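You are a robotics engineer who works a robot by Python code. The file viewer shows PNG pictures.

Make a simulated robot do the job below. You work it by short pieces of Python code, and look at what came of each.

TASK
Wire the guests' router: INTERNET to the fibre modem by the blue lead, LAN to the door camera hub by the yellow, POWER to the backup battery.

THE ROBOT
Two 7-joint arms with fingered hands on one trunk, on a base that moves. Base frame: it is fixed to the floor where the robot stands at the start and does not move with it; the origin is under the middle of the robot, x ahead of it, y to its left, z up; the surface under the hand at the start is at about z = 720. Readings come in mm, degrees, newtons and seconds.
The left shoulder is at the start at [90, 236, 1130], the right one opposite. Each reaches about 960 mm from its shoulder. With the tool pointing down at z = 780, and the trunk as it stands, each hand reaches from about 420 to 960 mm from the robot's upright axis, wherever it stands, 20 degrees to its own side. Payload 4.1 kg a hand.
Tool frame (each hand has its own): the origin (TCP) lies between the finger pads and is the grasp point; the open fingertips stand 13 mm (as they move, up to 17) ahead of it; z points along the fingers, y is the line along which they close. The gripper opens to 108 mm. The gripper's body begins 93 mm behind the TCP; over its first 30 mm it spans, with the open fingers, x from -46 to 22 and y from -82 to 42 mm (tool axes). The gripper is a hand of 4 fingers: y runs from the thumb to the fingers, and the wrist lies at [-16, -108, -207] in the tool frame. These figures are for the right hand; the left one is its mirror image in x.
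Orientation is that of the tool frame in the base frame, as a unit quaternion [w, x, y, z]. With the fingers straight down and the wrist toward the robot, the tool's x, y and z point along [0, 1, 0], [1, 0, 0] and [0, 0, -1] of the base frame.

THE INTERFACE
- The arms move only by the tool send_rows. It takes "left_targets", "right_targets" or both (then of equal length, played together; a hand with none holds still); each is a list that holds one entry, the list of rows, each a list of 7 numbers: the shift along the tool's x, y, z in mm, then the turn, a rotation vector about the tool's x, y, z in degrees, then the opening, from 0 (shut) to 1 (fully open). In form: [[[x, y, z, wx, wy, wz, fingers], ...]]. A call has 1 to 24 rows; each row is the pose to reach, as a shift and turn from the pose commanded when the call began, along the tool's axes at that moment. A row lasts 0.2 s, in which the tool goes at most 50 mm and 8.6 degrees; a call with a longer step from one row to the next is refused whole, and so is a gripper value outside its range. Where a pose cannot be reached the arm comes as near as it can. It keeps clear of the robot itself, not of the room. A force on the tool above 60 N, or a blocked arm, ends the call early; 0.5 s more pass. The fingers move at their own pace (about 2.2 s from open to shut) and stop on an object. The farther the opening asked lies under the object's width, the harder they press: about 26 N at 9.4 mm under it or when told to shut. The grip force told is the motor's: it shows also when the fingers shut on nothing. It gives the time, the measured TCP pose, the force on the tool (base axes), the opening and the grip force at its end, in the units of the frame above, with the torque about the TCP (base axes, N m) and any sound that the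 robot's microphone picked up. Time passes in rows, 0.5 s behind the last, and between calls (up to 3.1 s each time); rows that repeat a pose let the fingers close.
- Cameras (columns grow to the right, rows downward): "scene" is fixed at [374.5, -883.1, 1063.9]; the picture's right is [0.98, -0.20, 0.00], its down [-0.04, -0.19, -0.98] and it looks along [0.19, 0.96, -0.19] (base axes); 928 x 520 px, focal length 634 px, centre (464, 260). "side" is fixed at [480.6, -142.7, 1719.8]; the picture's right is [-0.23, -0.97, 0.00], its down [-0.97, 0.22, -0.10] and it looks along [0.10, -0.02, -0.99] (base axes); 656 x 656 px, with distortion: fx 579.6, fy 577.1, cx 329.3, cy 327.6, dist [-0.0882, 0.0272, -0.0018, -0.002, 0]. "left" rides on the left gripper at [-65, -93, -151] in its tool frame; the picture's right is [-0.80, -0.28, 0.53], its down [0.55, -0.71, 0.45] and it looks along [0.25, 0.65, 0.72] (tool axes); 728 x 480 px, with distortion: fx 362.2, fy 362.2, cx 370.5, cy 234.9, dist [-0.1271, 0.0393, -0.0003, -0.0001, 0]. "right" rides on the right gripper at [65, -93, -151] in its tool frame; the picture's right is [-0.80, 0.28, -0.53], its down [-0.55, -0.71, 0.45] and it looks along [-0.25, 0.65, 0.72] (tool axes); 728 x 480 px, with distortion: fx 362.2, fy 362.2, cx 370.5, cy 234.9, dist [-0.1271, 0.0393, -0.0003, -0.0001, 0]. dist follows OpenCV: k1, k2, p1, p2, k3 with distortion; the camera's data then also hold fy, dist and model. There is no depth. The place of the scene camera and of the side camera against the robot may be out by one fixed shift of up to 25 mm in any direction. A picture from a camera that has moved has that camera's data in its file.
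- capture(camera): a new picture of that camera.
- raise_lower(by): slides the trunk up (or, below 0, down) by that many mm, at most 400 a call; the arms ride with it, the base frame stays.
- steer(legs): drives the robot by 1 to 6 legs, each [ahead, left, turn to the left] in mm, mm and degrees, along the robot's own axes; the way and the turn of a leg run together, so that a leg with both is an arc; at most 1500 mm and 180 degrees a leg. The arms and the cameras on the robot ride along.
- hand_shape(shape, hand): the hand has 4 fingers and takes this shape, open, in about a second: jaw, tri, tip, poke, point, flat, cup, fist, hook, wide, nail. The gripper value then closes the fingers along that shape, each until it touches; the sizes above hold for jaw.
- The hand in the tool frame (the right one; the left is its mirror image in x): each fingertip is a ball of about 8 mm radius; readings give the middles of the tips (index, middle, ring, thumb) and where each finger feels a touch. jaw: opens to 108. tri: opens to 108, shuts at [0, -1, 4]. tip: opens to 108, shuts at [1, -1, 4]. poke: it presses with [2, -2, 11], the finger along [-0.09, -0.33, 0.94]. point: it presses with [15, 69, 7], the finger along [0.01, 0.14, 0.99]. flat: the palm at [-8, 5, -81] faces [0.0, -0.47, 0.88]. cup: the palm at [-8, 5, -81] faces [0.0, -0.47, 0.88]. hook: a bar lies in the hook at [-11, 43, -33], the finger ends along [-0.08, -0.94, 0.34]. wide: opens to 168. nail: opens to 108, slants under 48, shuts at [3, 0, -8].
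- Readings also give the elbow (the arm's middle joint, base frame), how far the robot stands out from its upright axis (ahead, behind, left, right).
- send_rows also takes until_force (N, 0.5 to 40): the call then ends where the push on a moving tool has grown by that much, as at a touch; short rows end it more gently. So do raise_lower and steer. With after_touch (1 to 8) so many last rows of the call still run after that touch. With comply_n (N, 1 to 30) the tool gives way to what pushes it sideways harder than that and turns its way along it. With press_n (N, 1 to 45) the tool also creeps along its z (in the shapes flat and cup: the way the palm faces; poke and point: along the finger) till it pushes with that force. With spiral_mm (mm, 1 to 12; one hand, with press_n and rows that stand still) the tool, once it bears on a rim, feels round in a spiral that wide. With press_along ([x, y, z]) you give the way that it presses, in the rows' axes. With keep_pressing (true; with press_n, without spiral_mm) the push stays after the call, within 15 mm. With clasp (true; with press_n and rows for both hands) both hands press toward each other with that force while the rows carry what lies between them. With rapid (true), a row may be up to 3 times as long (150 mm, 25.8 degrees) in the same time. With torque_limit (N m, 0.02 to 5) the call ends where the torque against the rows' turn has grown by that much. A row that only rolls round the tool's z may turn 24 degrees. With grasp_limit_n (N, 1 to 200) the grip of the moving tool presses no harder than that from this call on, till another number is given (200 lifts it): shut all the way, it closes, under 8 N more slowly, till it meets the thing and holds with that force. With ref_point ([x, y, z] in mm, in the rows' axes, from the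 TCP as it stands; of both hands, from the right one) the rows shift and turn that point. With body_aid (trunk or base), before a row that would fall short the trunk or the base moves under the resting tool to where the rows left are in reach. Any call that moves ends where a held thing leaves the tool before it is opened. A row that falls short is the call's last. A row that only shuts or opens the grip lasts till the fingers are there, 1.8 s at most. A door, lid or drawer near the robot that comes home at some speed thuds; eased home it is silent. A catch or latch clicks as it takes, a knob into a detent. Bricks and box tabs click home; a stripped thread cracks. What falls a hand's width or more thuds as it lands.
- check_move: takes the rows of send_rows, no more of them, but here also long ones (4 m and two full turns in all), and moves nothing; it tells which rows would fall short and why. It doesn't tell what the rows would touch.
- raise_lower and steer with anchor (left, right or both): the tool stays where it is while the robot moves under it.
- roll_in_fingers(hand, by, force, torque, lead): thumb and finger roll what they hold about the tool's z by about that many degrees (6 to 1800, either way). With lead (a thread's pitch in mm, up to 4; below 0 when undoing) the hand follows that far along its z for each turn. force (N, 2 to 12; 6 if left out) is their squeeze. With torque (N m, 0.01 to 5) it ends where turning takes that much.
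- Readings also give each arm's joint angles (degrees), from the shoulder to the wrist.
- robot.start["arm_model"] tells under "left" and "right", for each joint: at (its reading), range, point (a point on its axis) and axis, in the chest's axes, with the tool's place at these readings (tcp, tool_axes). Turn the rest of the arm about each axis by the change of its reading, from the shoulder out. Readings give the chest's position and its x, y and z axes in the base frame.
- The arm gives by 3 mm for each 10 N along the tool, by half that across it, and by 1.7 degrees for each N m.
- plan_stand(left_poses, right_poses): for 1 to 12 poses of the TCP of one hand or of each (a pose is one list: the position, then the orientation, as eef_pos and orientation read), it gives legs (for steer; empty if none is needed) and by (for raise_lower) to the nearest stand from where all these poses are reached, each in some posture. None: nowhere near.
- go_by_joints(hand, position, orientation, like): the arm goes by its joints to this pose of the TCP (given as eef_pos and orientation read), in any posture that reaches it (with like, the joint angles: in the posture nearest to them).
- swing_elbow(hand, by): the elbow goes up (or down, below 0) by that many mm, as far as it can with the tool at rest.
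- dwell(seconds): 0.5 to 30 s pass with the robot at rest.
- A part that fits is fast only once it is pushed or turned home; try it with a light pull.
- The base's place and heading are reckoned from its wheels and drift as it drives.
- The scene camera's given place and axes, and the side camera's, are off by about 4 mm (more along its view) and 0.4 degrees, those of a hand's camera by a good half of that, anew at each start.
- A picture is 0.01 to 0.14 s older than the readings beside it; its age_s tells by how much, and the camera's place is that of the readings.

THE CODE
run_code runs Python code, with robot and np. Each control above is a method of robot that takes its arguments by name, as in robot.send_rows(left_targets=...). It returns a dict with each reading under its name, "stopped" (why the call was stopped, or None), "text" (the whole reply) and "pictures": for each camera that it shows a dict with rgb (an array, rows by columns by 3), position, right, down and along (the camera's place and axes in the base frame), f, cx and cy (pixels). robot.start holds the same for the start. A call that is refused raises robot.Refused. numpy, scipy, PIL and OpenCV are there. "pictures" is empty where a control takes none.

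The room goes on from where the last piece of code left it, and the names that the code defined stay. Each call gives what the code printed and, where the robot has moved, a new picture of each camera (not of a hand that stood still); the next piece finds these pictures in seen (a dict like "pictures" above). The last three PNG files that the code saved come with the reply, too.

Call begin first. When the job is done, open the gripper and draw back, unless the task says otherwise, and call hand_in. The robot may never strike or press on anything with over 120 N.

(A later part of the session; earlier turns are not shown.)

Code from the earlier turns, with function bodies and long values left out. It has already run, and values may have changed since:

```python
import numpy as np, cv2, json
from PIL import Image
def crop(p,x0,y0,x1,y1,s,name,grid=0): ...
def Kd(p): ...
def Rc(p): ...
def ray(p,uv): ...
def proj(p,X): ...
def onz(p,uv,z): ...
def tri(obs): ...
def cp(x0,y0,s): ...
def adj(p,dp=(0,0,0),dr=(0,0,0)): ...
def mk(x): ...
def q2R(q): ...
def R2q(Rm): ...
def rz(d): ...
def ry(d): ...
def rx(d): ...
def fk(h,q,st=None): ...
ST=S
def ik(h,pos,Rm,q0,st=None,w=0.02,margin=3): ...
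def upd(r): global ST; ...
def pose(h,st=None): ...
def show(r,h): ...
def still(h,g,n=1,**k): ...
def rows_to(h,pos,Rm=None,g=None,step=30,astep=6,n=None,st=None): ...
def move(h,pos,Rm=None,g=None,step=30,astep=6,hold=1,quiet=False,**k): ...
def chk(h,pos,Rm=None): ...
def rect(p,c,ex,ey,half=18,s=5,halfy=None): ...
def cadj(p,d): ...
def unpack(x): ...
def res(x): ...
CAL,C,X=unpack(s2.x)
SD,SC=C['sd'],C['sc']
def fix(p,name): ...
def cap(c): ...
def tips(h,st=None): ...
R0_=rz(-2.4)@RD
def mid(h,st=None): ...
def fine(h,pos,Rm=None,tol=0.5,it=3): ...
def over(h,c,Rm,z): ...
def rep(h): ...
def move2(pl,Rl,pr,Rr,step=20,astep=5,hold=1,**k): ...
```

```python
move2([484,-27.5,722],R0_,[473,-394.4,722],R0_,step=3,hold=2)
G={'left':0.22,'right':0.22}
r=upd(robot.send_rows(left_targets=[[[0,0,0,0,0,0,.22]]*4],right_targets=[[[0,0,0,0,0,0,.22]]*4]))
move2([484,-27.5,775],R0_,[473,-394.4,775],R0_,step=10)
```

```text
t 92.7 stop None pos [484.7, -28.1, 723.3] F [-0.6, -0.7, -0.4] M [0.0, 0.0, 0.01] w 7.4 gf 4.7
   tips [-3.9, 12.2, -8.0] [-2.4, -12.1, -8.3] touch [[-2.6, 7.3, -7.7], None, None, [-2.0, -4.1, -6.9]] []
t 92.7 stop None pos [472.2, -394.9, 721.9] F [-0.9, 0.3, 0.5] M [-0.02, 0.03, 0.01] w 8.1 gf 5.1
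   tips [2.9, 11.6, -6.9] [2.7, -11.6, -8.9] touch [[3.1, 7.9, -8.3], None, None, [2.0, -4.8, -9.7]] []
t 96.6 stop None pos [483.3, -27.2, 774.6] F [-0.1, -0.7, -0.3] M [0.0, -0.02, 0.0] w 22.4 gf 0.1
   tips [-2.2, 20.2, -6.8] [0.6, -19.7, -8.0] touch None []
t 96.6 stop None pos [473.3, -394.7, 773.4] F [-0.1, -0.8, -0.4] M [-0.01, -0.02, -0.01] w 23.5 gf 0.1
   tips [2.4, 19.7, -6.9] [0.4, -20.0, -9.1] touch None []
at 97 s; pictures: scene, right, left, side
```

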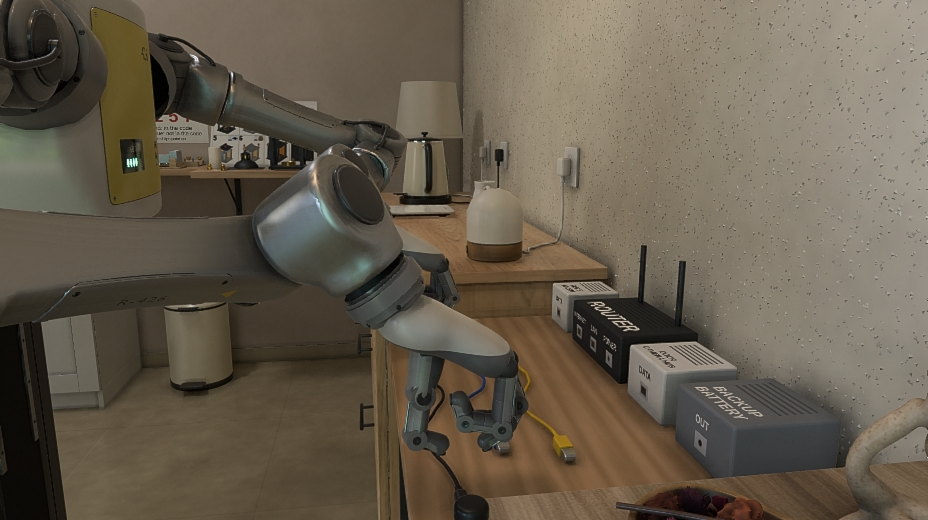

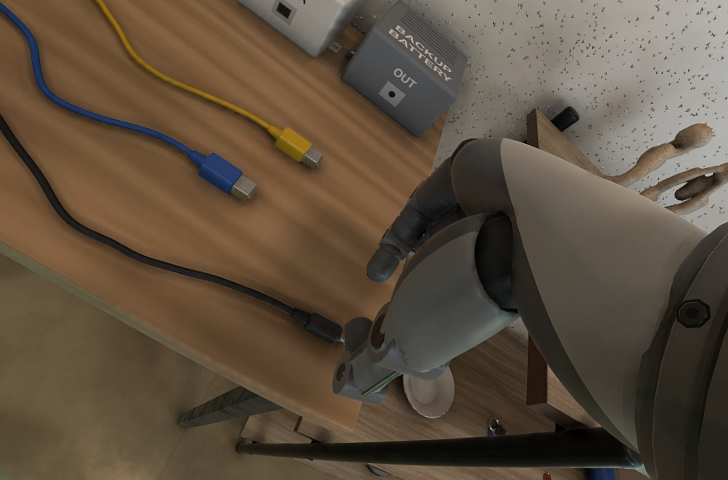

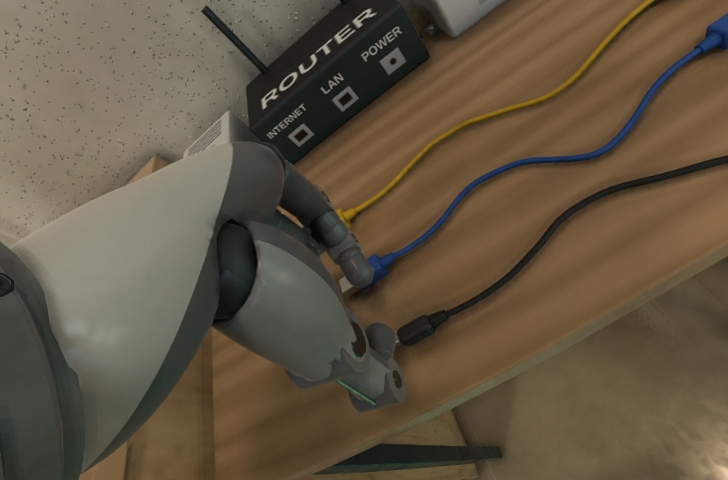

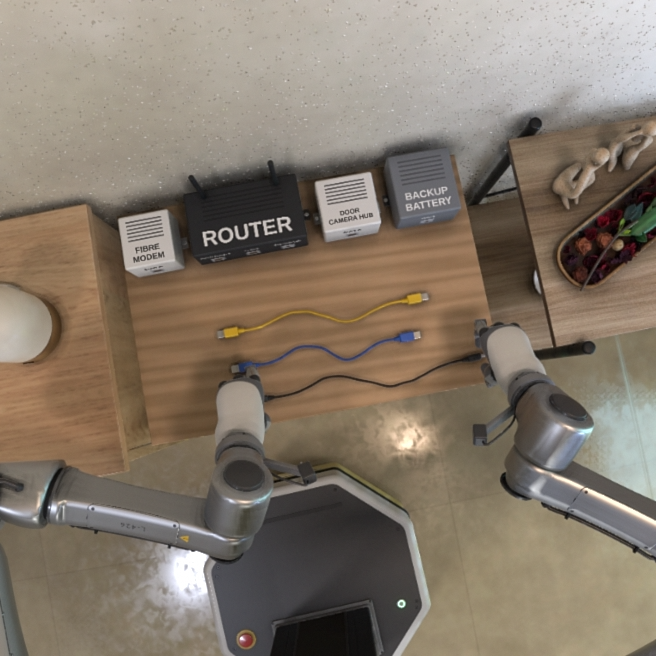

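```python
def down_grip(h,c,Rm,gopen,lim=5):
    fine(h,over(h,c,Rm,738),Rm,tol=1.2,it=2)
    fine(h,over(h,c,Rm,725),Rm,tol=.8)
    still(h,gopen,8,press_n=3); rep(h)
    still(h,0.0,8,press_n=3,grasp_limit_n=lim); G[h]=0; rep(h)
G={'left':0.25,'right':0.25}
move2([560,-10,790],R0_,[540,-340,790],R0_)
move2([607,0,765],R0_,[593,-320,765],R0_)
print(ST['left_elbow'],ST['right_elbow'])
down_grip('left',X['yelL']+[0,-1,0],R0_,.25)
down_grip('right',X['yelR']+[0,1,0],R0_,.25)
print(ST['left_elbow'],ST['right_elbow'])
Image.fromarray(np.hstack([crop(cap('right'),280,230,440,400,3,None),crop(cap('scene'),480,350,640,520,3,None),crop(cap('left'),300,230,460,400,3,None)])).save('a.png')
```

```text
t 98.4 stop None pos [560.7, -10.4, 790.3] F [0.6, 0.2, -0.3] M [0.01, 0.01, -0.01] w 24.6 gf 0.0
   tips [-1.3, 21.2, -7.3] [-0.4, -21.2, -8.5] touch None []
t 98.4 stop None pos [540.6, -339.8, 789.9] F [-0.3, -0.3, 0.3] M [0.03, -0.01, 0.01] w 25.5 gf 0.0
   tips [2.5, 21.3, -7.0] [0.1, -20.4, -8.8] touch None []
t 99.8 stop None pos [605.3, 1.8, 762.7] F [-0.3, 0.1, 0.1] M [0.02, 0.0, -0.01] w 24.6 gf 0.1
   tips [-1.3, 21.2, -7.3] [-0.4, -21.2, -8.5] touch None []
t 99.8 stop None pos [592.9, -320.9, 765.4] F [0.3, -0.5, 0.5] M [-0.03, 0.0, 0.0] w 25.5 gf 0.1
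   tips [2.5, 21.3, -7.0] [0.1, -20.4, -8.8] touch None []
[443.7, 353.3, 1029.2] [218.0, -544.1, 938.5]
t 101.8 stop None pos [607.1, -2.1, 736.5] F [0.6, -0.5, 0.1] M [0.0, 0.01, -0.01] w 24.6 gf 0.0
   err [-0.32 -0.24  1.5 ] [-0.16  0.33 -0.13]
t 104.2 stop None pos [607.8, -2.9, 725.3] F [0.4, -0.4, 0.0] M [-0.04, -0.01, 0.01] w 24.6 gf 0.1
   err [-1.02  0.56 -0.3 ] [-0.16  0.17 -0.13]
t 106.0 stop None pos [606.6, -2.9, 721.6] F [-0.2, -1.1, 2.9] M [-0.04, -0.09, 0.01] w 25.3 gf 0.0
   tips [-1.3, 21.2, -7.3] [-0.4, -21.2, -8.5] touch [[-4.6, 18.9, 0.7], None, None, None] []
t 108.0 stop None pos [606.2, -2.1, 719.7] F [0.2, -1.2, 2.7] M [0.01, -0.02, 0.01] w 12.5 gf 5.5
   tips [-2.0, 14.2, -8.1] [-0.6, -13.7, -9.1] touch [[-3.6, 8.9, -6.4], None, None, [-1.5, -6.3, -8.0]] []
t 110.0 stop None pos [594.1, -320.5, 737.9] F [-0.8, 0.7, 0.4] M [-0.01, -0.04, 0.0] w 25.5 gf 0.0
   err [-1.89  2.37  0.1 ] [-0.01 -0.32  0.03]
t 111.7 stop None pos [592.5, -317.4, 724.9] F [0.3, 0.8, 0.0] M [0.01, 0.0, 0.02] w 25.5 gf 0.2
   err [-0.29 -0.73  0.1 ] [0.   0.16 0.03]
t 113.6 stop None pos [592.3, -317.5, 721.4] F [0.5, -0.1, 3.1] M [-0.02, -0.04, -0.01] w 26.8 gf 0.1
   tips [2.2, 21.0, -9.2] [-0.2, -21.5, -8.8] touch [[4.7, 17.9, 0.7], None, None, None] []
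t 115.8 stop None pos [592.2, -317.7, 721.0] F [0.4, 0.5, 3.6] M [0.04, -0.02, -0.01] w 11.0 gf 5.3
   tips [3.4, 12.6, -8.3] [1.0, -13.2, -9.5] touch [[4.0, 9.2, -5.0], None, None, [1.8, -7.0, -6.7]] []
[434.4, 346.2, 1001.1] [207.0, -532.1, 910.7]
at 116 s; pictures: scene, right, left, side, a.png
```

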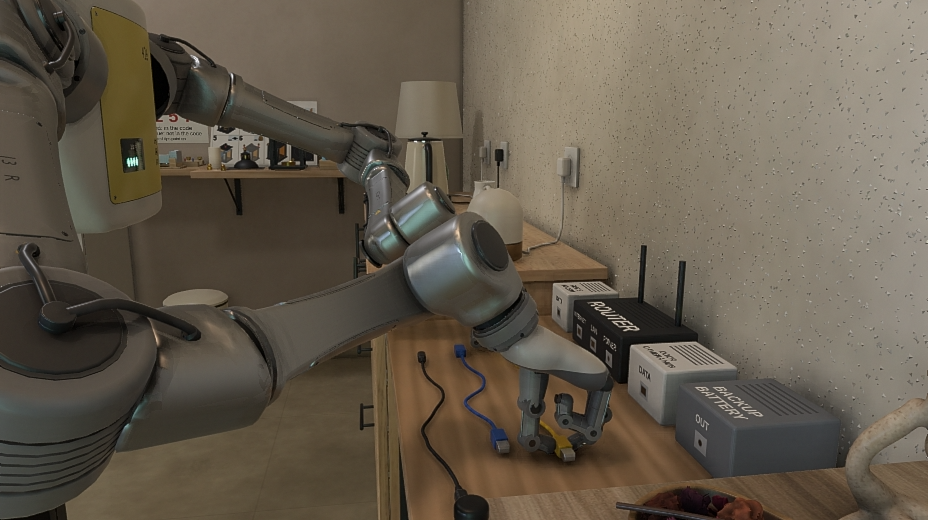

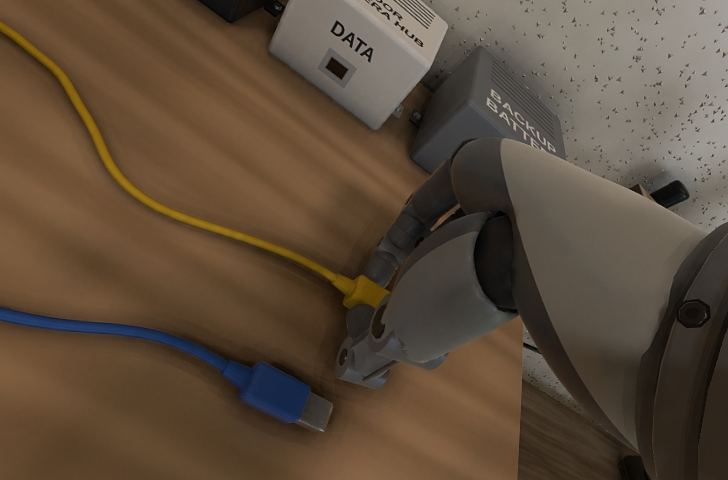

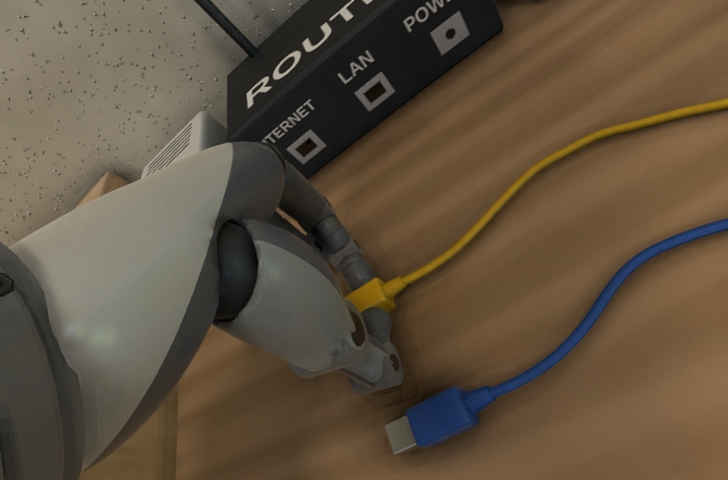

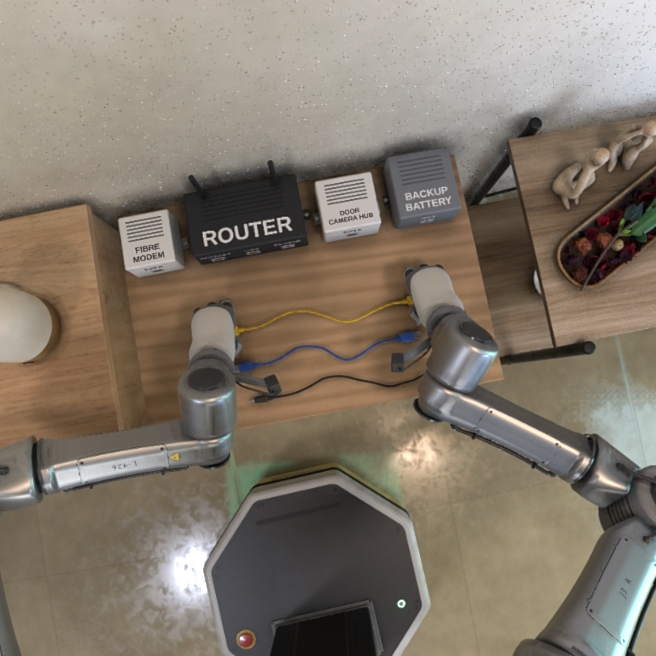

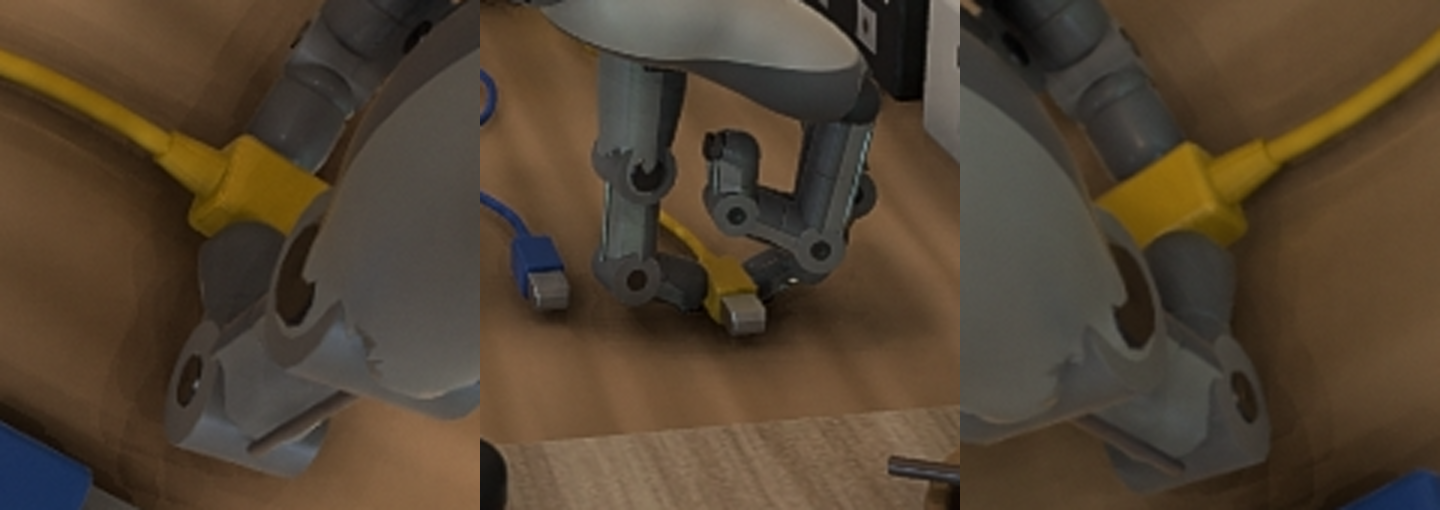

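```python
move2([606,-2,752],R0_,[592,-318,752],R0_,step=8)
r=upd(robot.send_rows(left_targets=[[[0,0,0,0,0,0,0]]*5],right_targets=[[[0,0,0,0,0,0,0]]*5],grasp_limit_n=15)); rep('left');rep('right')
i1=np.hstack([crop(cap('right'),280,230,440,400,3,None),crop(cap('scene'),480,330,640,500,3,None),crop(cap('left'),300,230,460,400,3,None)])
move2([648,-82,752],R0_,[634,-398,752],R0_,step=15)
print(ST['left_elbow'],ST['right_elbow'])
Image.fromarray(i1).save('a.png')
```

```text
t 117.4 stop stopped in row 6 (left hand): the held thing left the tool; the commanded pose is now the measured one pos [607.6, -1.2, 746.3] F [0.0, 0.0, -0.4] M [-0.01, -0.02, 0.01] w 0.0 gf 0.1
   tips [-1.7, 9.8, -7.1] [-1.6, -7.0, -7.7] touch None []
t 117.4 stop stopped in row 6 (left hand): the held thing left the tool; the commanded pose is now the measured one pos [592.0, -317.5, 745.9] F [-0.2, 0.4, 0.1] M [-0.01, -0.02, 0.02] w 10.6 gf 4.7
   tips [3.4, 12.6, -8.3] [0.7, -14.6, -8.8] touch [[2.9, 8.3, -8.4], None, None, [0.5, -7.3, -8.9]] []
t 119.0 stop None pos [607.4, -1.4, 746.2] F [0.0, 0.7, -0.3] M [0.01, 0.02, -0.01] w 0.0 gf 15.0
   tips [-2.8, 7.1, -8.2] [-2.8, -4.3, -8.6] touch None []
t 119.0 stop None pos [591.8, -317.6, 745.8] F [-0.2, 0.4, -0.1] M [0.02, 0.05, 0.0] w 10.5 gf 14.7
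   tips [1.9, 13.5, -7.8] [1.1, -12.6, -8.7] touch [[2.2, 7.4, -7.6], None, None, [-0.2, -6.7, -6.7]] []
t 121.2 stop None pos [647.2, -82.6, 752.1] F [-0.1, 0.5, -0.6] M [0.0, 0.0, 0.04] w 0.0 gf 15.4
   tips [-2.8, 7.1, -8.2] [-3.0, -2.9, -9.2] touch None []
t 121.2 stop None pos [634.1, -398.9, 751.2] F [0.5, 0.5, -0.3] M [-0.01, 0.0, 0.03] w 10.5 gf 15.0
   tips [1.9, 13.5, -7.8] [1.1, -12.6, -8.7] touch [[2.2, 8.0, -8.0], None, None, [1.3, -6.9, -7.4]] []
[456.1, 268.9, 1016.2] [217.9, -558.4, 952.1]
at 121 s; pictures: scene, right, left, side, a.png
```

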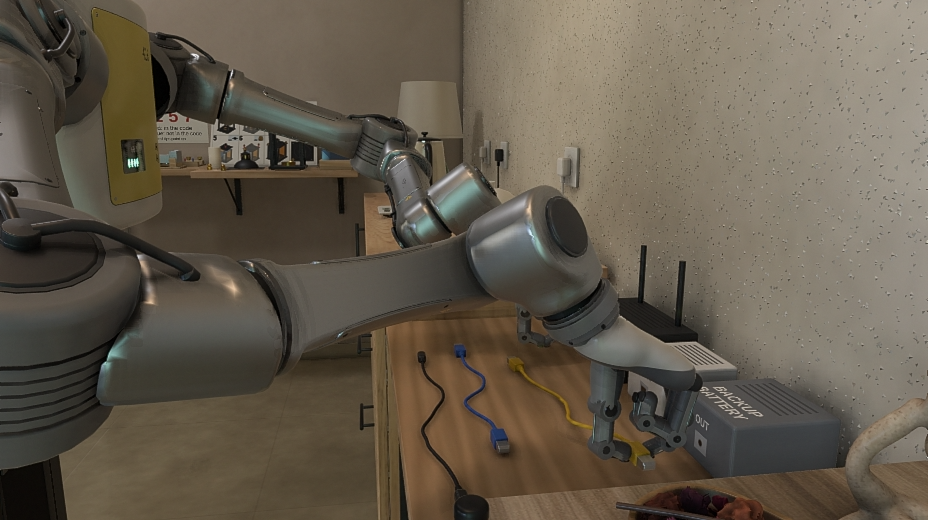

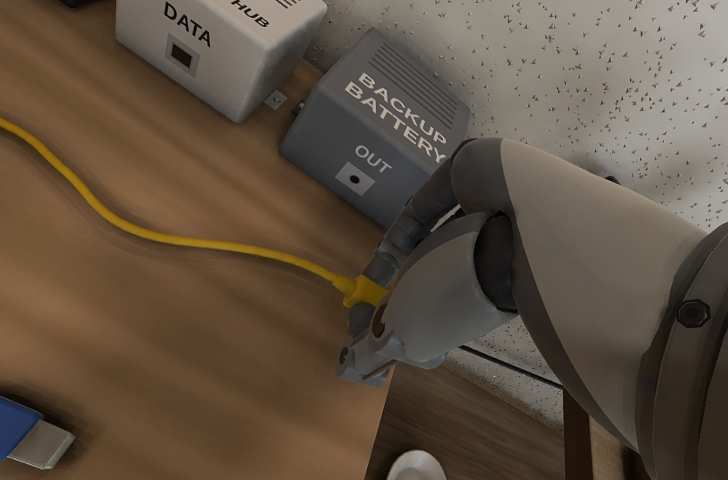

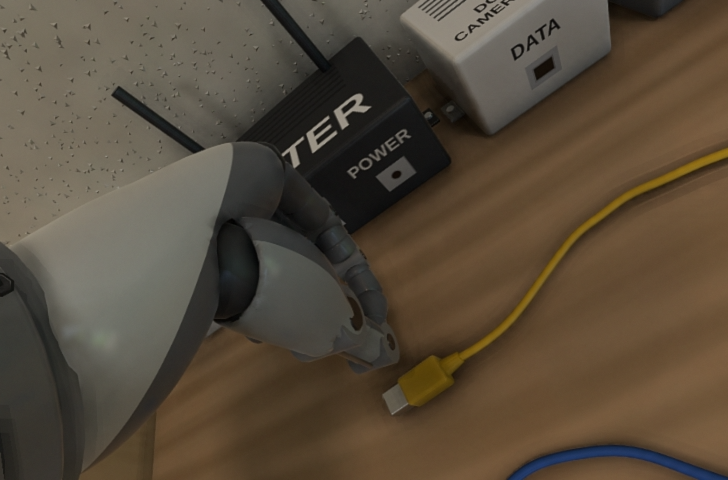

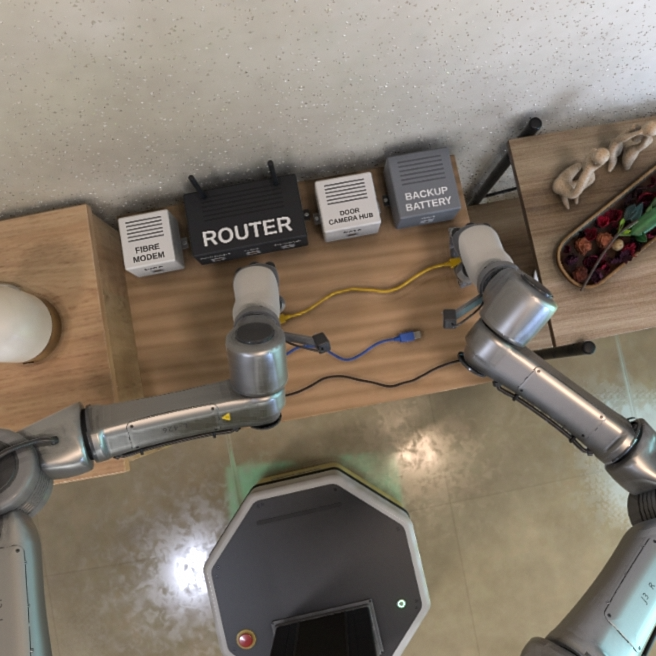

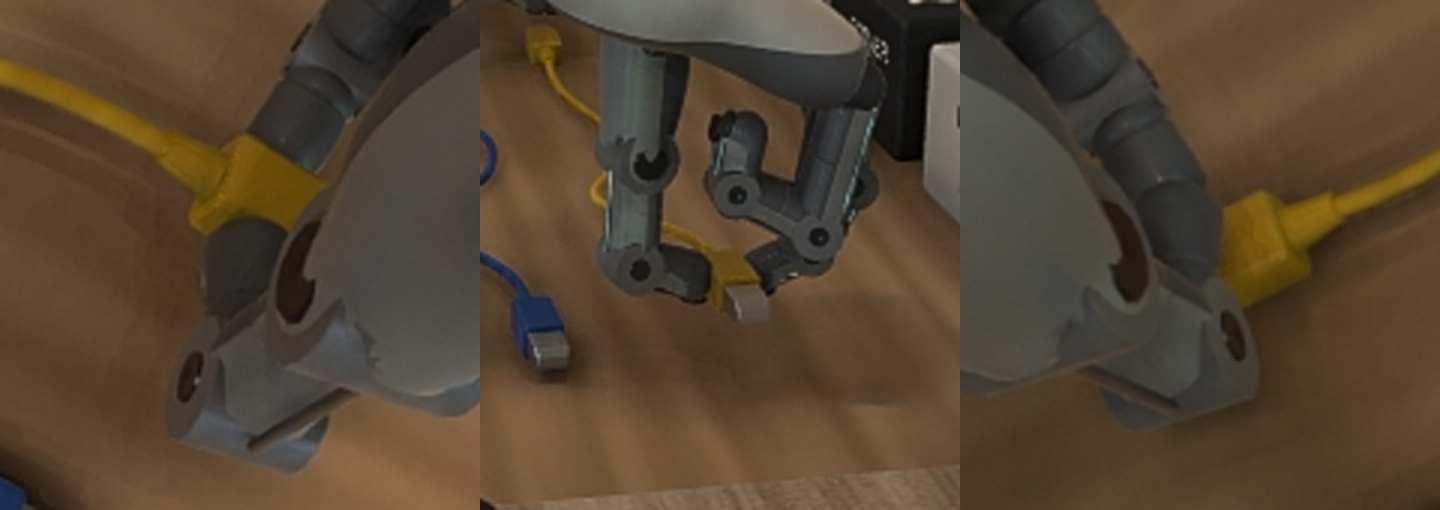

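```python
def boxedges(x0,x1,w,hh):
    P=np.array([[x,y,z] for x in(x0,x1) for y in(-w/2,w/2) for z in(-hh/2,hh/2)],float)
    return [(P[i],P[j]) for i in range(8) for j in range(i+1,8) if bin(i^j).count('1')==1]
DATA=boxedges(-12,12,15,12)+boxedges(12,24,12,8)
def view(p,c,rad=30,size=600,wires=(),gain=1.4):
    uv=proj(p,c); d=np.linalg.norm(np.array(c)-p['position']); hw=rad*p['f']/d; s=size/2/hw
    M=np.array([[s,0,size/2-s*uv[0]],[0,s,size/2-s*uv[1]]])
    im=cv2.warpAffine(p['rgb'],M,(size,size),flags=cv2.INTER_CUBIC); im=np.clip(im*gain,0,255).astype(np.uint8)
    for E,t,Rm in wires:
        for a_,b_ in E:
            q=proj(p,np.array([t+Rm@a_,t+Rm@b_]))@M[:,:2].T+M[:,2]
            cv2.line(im,tuple(int(v*16) for v in q[0]),tuple(int(v*16) for v in q[1]),(255,0,255),1,cv2.LINE_AA,4)
    return im,(lambda X,Y:(np.array([X,Y])-M[:,2])/s)
cb=X['blueR']-[0,0,5.4]; w=[(DATA,cb,rz(-92.4))]
p,Rm=pose('right'); cy=p+Rm@[2,0,-5]; w2=[(DATA,cy,rz(-92.4))]
ps=fix(seen['scene'],'scene'); pr=fix(seen['right'],'right')
Image.fromarray(np.vstack([np.hstack([view(ps,cb,wires=w,size=470)[0],view(C['R1'],cb,wires=w,size=470)[0],view(C['R4'],cb,wires=w,size=470)[0]]),np.hstack([view(ps,cy,size=470)[0],view(ps,cy,wires=w2,size=470)[0],view(pr,cy,wires=w2,size=470)[0]])])).save('a.png')
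```

```text
at 121 s; pictures: a.png
```

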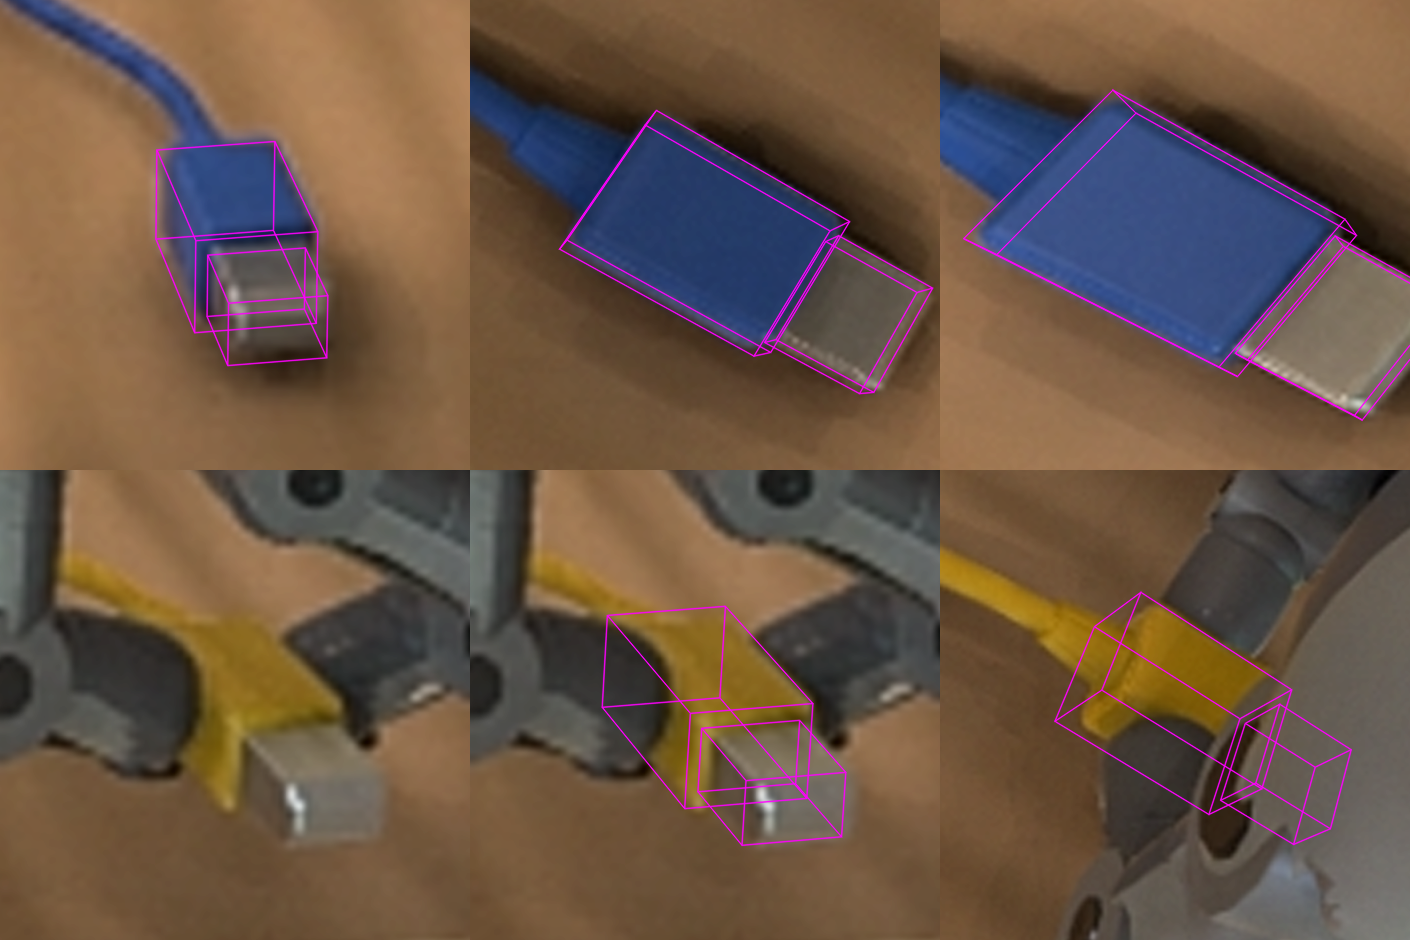

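```python
h='right'
move(h,[634,-398,728],R0_,step=8); move(h,[634,-398,722.5],R0_,step=3,hold=2)
G[h]=.25; still(h,.25,4)
G['left']=.25
move2([620,20,830],R0_,[634,-398,830],R0_,step=12)
move('right',[560,-420,950],R0_)
move('left',[560,80,830],R0_)
```

```text
t 122.5 stop None pos [633.8, -397.6, 728.7] F [0.3, -0.1, -0.2] M [0.0, 0.03, -0.01] w 10.5 gf 15.1
   err [ 0.2 -0.4 -0.7] [0.   0.16 0.03]
t 124.0 stop None pos [635.4, -397.9, 722.6] F [-0.6, 0.3, 0.3] M [0.03, 0.0, 0.01] w 10.5 gf 15.9
   err [-1.4 -0.1 -0.1] [-0.17 -0.48  0.03]
t 129.4 stop None pos [619.1, 20.8, 829.6] F [-0.2, 0.0, -0.1] M [0.04, 0.03, 0.01] w 26.9 gf 0.0
   tips [-1.0, 22.2, -7.3] [-0.1, -21.6, -8.7] touch None []
t 129.4 stop None pos [632.2, -398.0, 829.5] F [0.1, -0.6, -0.5] M [0.01, 0.01, -0.01] w 27.2 gf 0.0
   tips [0.7, 21.7, -8.1] [0.1, -21.2, -8.8] touch None []
t 130.9 stop None pos [560.3, -421.7, 950.1] F [0.6, 0.5, -0.1] M [0.01, 0.01, -0.04] w 27.2 gf 0.1
   err [-0.3  1.7 -0.1] [0.   0.   0.03]
t 132.3 stop None pos [560.7, 80.8, 831.8] F [-0.9, 0.4, -0.2] M [-0.03, 0.03, 0.01] w 26.9 gf 0.1
   err [-0.7 -0.8 -1.8] [0.   0.16 0.03]
at 132 s; pictures: scene, right, left, side
```

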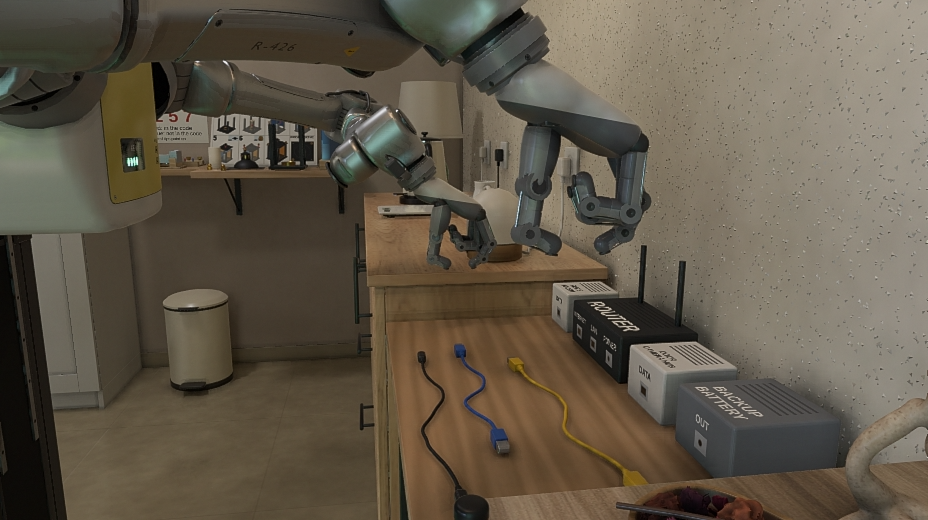

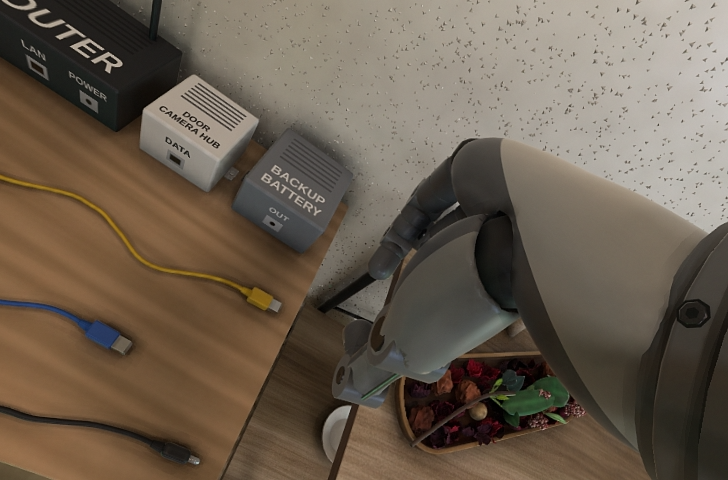

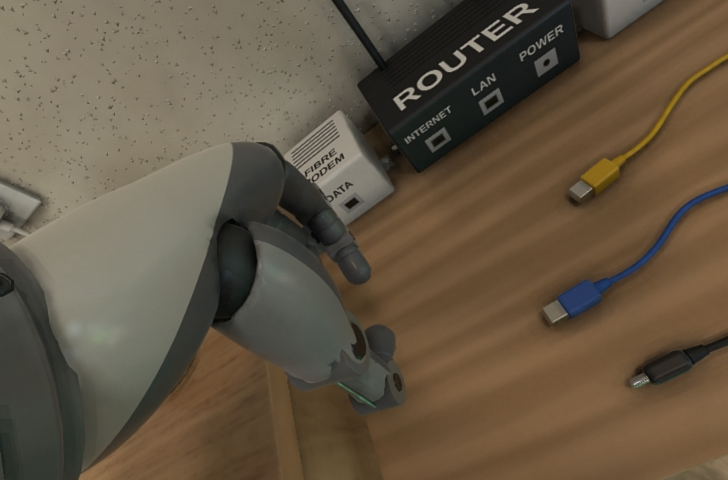

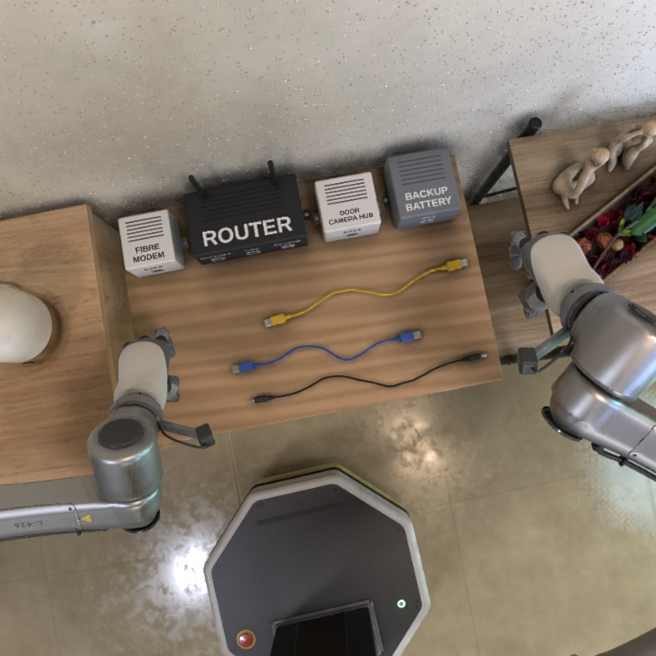

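```python
AL={'left':np.diag([-1.,1,-1]),'right':np.diag([1.,-1,-1])}
def RH(h,nose,tilt=10,roll=3.5):
    return rz(nose)@rx(roll if h=='left' else -roll)@ry(-tilt)@AL[h]
move('right',[520,-520,1040],R0_)
h='left'
print(chk(h,[532,-290,780],RH(h,-92.4)))
print(chk(h,[532,-290,722],RH(h,-92.4)))
q=ST['left_joint angles']
for pos,n in(([532,-290,722],-92.4),([540,-200,900],-92.4),([545,-60,1050],-92.4),([620,0,1050],-2.4),([690,96,780],-2.4),([720,96,740],-2.4),([715,-9,740],-2.4)):
    q,e=ik(h,np.array(pos),RH(h,n),q); P=fk(h,q)[2]; print(pos,n,round(e,1),np.round(q),np.round(P[3]),np.round(P[5]))
```

```text
t 133.8 stop None pos [520.2, -518.2, 1039.8] F [0.0, 0.2, 0.0] M [-0.01, 0.03, 0.0] w 27.2 gf 0.1
   err [-0.2 -1.8  0.2] [ 0.09  0.24 -0.13]
every row is in reach
left fingertips at the last pose, as now bent (base frame): [[553.0, -291.0, 788.0], [526.0, -273.0, 827.0], [523.0, -253.0, 833.0], [510.0, -288.0, 786.0]]
every row is in reach
left fingertips at the last pose, as now bent (base frame): [[553.0, -291.0, 730.0], [526.0, -273.0, 769.0], [523.0, -253.0, 775.0], [509.0, -288.0, 728.0]]
[532, -290, 722] -92.4 0.0 [ 70.  -5. -92.  80.  24. -78. 114.] [409. 103. 969.] [ 414. -233.  916.]
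[540, -200, 900] -92.4 0.0 [ 79.  12. -77. 109.  36. -94. 110.] [ 463.  194. 1056.] [ 422. -143. 1094.]
[545, -60, 1050] -92.4 0.0 [  83.   34.  -60.  128.   54. -102.  103.] [ 464.  321. 1139.] [ 427.   -3. 1244.]
[620, 0, 1050] -2.4 0.1 [ 127.   21. -108.   90.  113.  -98.  169.] [ 399.  159. 1365.] [ 563. -118. 1244.]
[690, 96, 780] -2.4 0.0 [  82.   23.  -95.   83.   68. -104.  169.] [ 470.  258. 1089.] [633. -22. 974.]
[720, 96, 740] -2.4 0.0 [ 80.  18. -98.  70.  66. -98. 163.] [ 467.  229. 1062.] [663. -22. 934.]
[715, -9, 740] -2.4 0.0 [ 82.   1. -98.  50.  69. -99. 159.] [ 444.  118. 1045.] [ 658. -127.  934.]
at 134 s; pictures: scene, right, side
```

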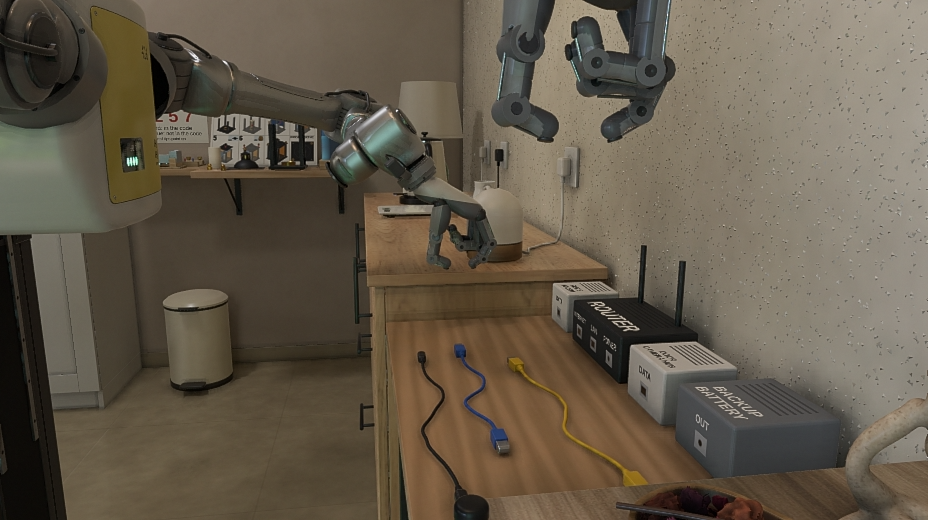

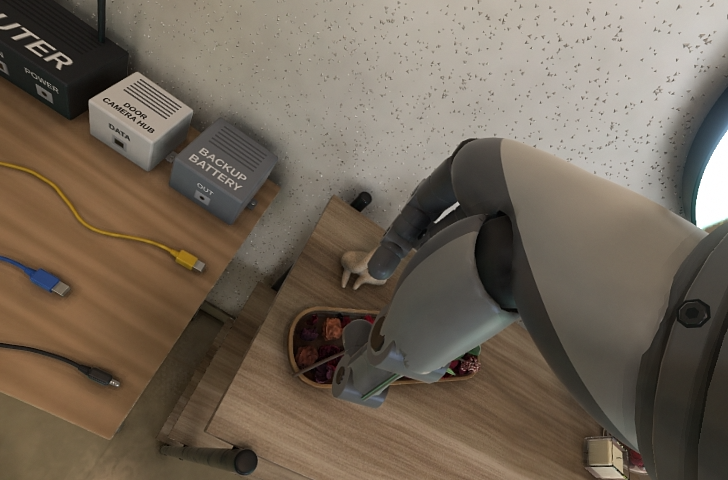

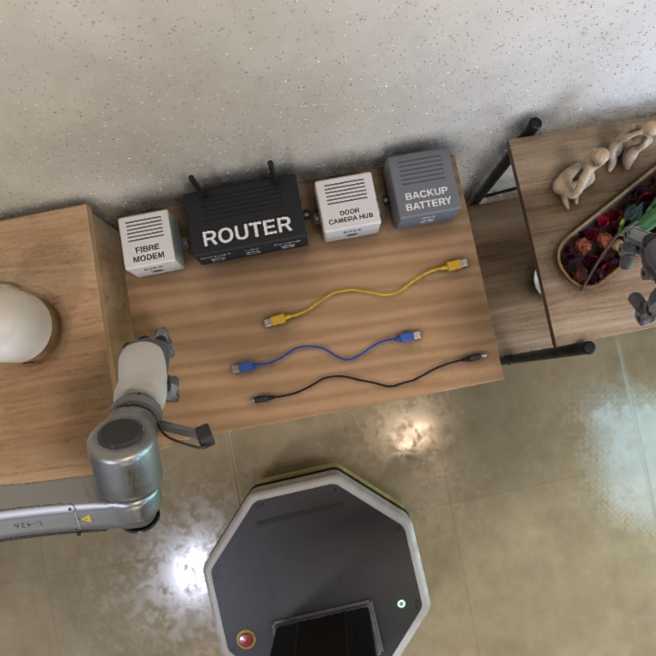

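```python
h='left'; Rg=RH(h,-92.4)
move(h,[535,-270,800],Rg)
move(h,[532,-280,750],Rg)
pl=cap('left'); ps=cap('scene')
cb=np.r_[X['blueR'][:2],725.2]; w=[(DATA,cb,rz(-92.4))]
print(ST['left_elbow'],ST['left_joint angles'])
Image.fromarray(np.hstack([view(pl,cb,wires=w)[0],view(ps,cb,wires=w)[0]])).save('a.png')
```

```text
t 136.8 stop None pos [536.2, -270.3, 799.8] F [-0.8, 0.4, 0.3] M [0.03, 0.02, 0.02] w 26.9 gf 0.0
   err [-1.2  0.3  0.2] [-0.1  -0.45 -0.07]
t 137.8 stop None pos [530.8, -280.3, 749.0] F [0.1, 0.4, -0.3] M [0.02, -0.01, 0.0] w 26.9 gf 0.0
   err [1.2 0.3 1. ] [-0.01  0.13  0.05]
[427.6, 116.5, 998.8] [74.6, -1.9, -92.8, 86.9, 27.9, -80.3, 117.0]
at 138 s; pictures: scene, left, side, a.png
```

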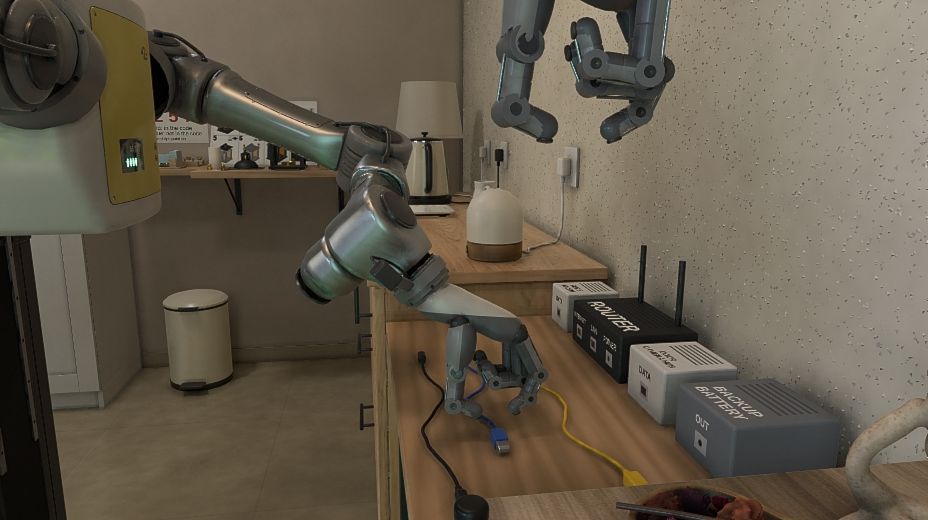

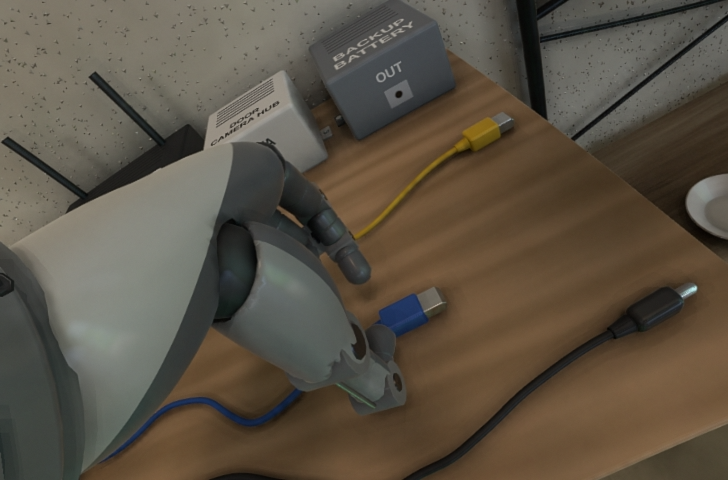

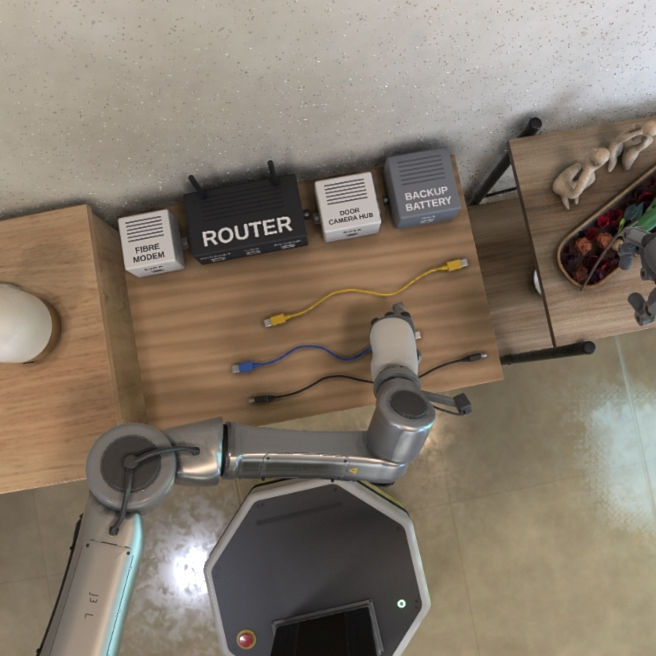

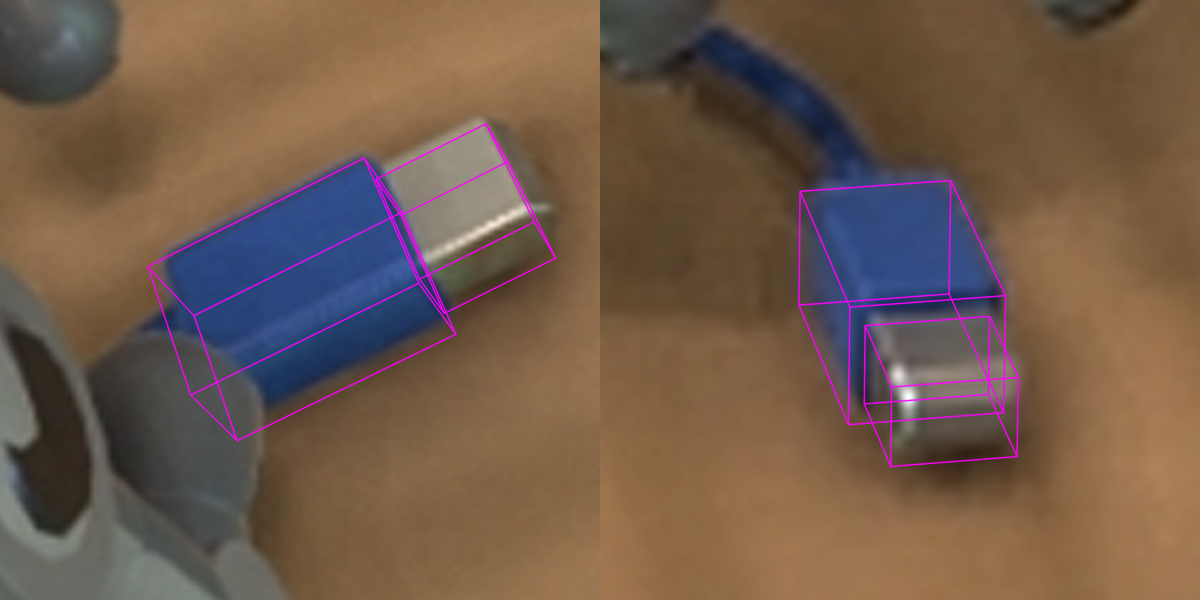

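```python
DATA=boxedges(-12,12,15,13)+boxedges(12,24,12,8)
def overc(h,c,Rm,zc):
    # TCP so that the middle between the tips is over c, at height zc
    return np.array([c[0],c[1],zc])-Rm@mid(h)
h='left'; c=np.array([532.4,-290,726])-rz(-92.4)@[3.5,0,0]
fine(h,overc(h,c,Rg,745),Rg,tol=1.2,it=2)
fine(h,overc(h,c,Rg,732.5),Rg,tol=.8)
still(h,.25,8,press_n=3); rep(h); print(tips(h)[[0,3]])
still(h,0,8,press_n=3,grasp_limit_n=5); G[h]=0; rep(h); print(tips(h)[[0,3]])
i1=np.hstack([view(cap('left'),cb,size=450)[0],view(cap('scene'),cb,size=450)[0]])
still(h,0,6,press_n=2,grasp_limit_n=14); rep(h); print(tips(h)[[0,3]])
i2=np.hstack([view(cap('left'),cb,size=450)[0],view(cap('scene'),cb,size=450)[0]])
Image.fromarray(np.vstack([i1,i2])).save('a.png')
```

```text
t 139.4 stop None pos [534.3, -286.7, 736.6] F [-0.1, -0.1, 0.7] M [0.06, 0.0, 0.01] w 26.9 gf 0.1
   err [-1.74 -0.64  0.21] [0.07 0.05 0.06]
t 141.7 stop None pos [532.6, -286.0, 725.7] F [-0.2, 0.4, 0.1] M [-0.02, 0.01, -0.03] w 26.9 gf 0.0
   err [-0.04 -1.34 -1.39] [-0.    0.12 -0.11]
t 143.5 stop None pos [534.3, -286.5, 721.5] F [-1.5, 0.4, 3.8] M [0.05, 0.02, 0.0] w 27.8 gf 0.0
   tips [-1.0, 22.2, -7.3] [-0.2, -21.3, -9.1] touch [None, None, None, [4.9, -15.7, -0.7]] []
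[[ 555.99 -287.16  730.22]
 [ 512.56 -284.2   729.16]]
t 146.1 stop None pos [533.6, -287.4, 720.1] F [0.3, -0.7, 3.0] M [-0.01, -0.01, 0.03] w 12.9 gf 5.7
   tips [-2.9, 12.3, -7.6] [-1.5, -14.8, -10.6] touch [[-2.3, 7.1, -8.4], None, None, [0.0, -10.3, -6.8]] []
[[ 545.3  -289.45  728.83]
 [ 518.2  -286.39  729.86]]
t 147.8 stop None pos [534.9, -287.6, 719.3] F [0.4, 1.9, 1.6] M [-0.03, 0.0, -0.01] w 11.5 gf 8.2
   tips [-3.0, 12.1, -7.2] [-1.2, -13.9, -9.1] touch [[-1.9, 5.9, -8.1], None, None, [0.0, -9.1, -6.4]] []
[[ 546.43 -289.78  727.64]
 [ 520.49 -286.64  727.6 ]]
at 148 s; pictures: scene, left, side, a.png
```

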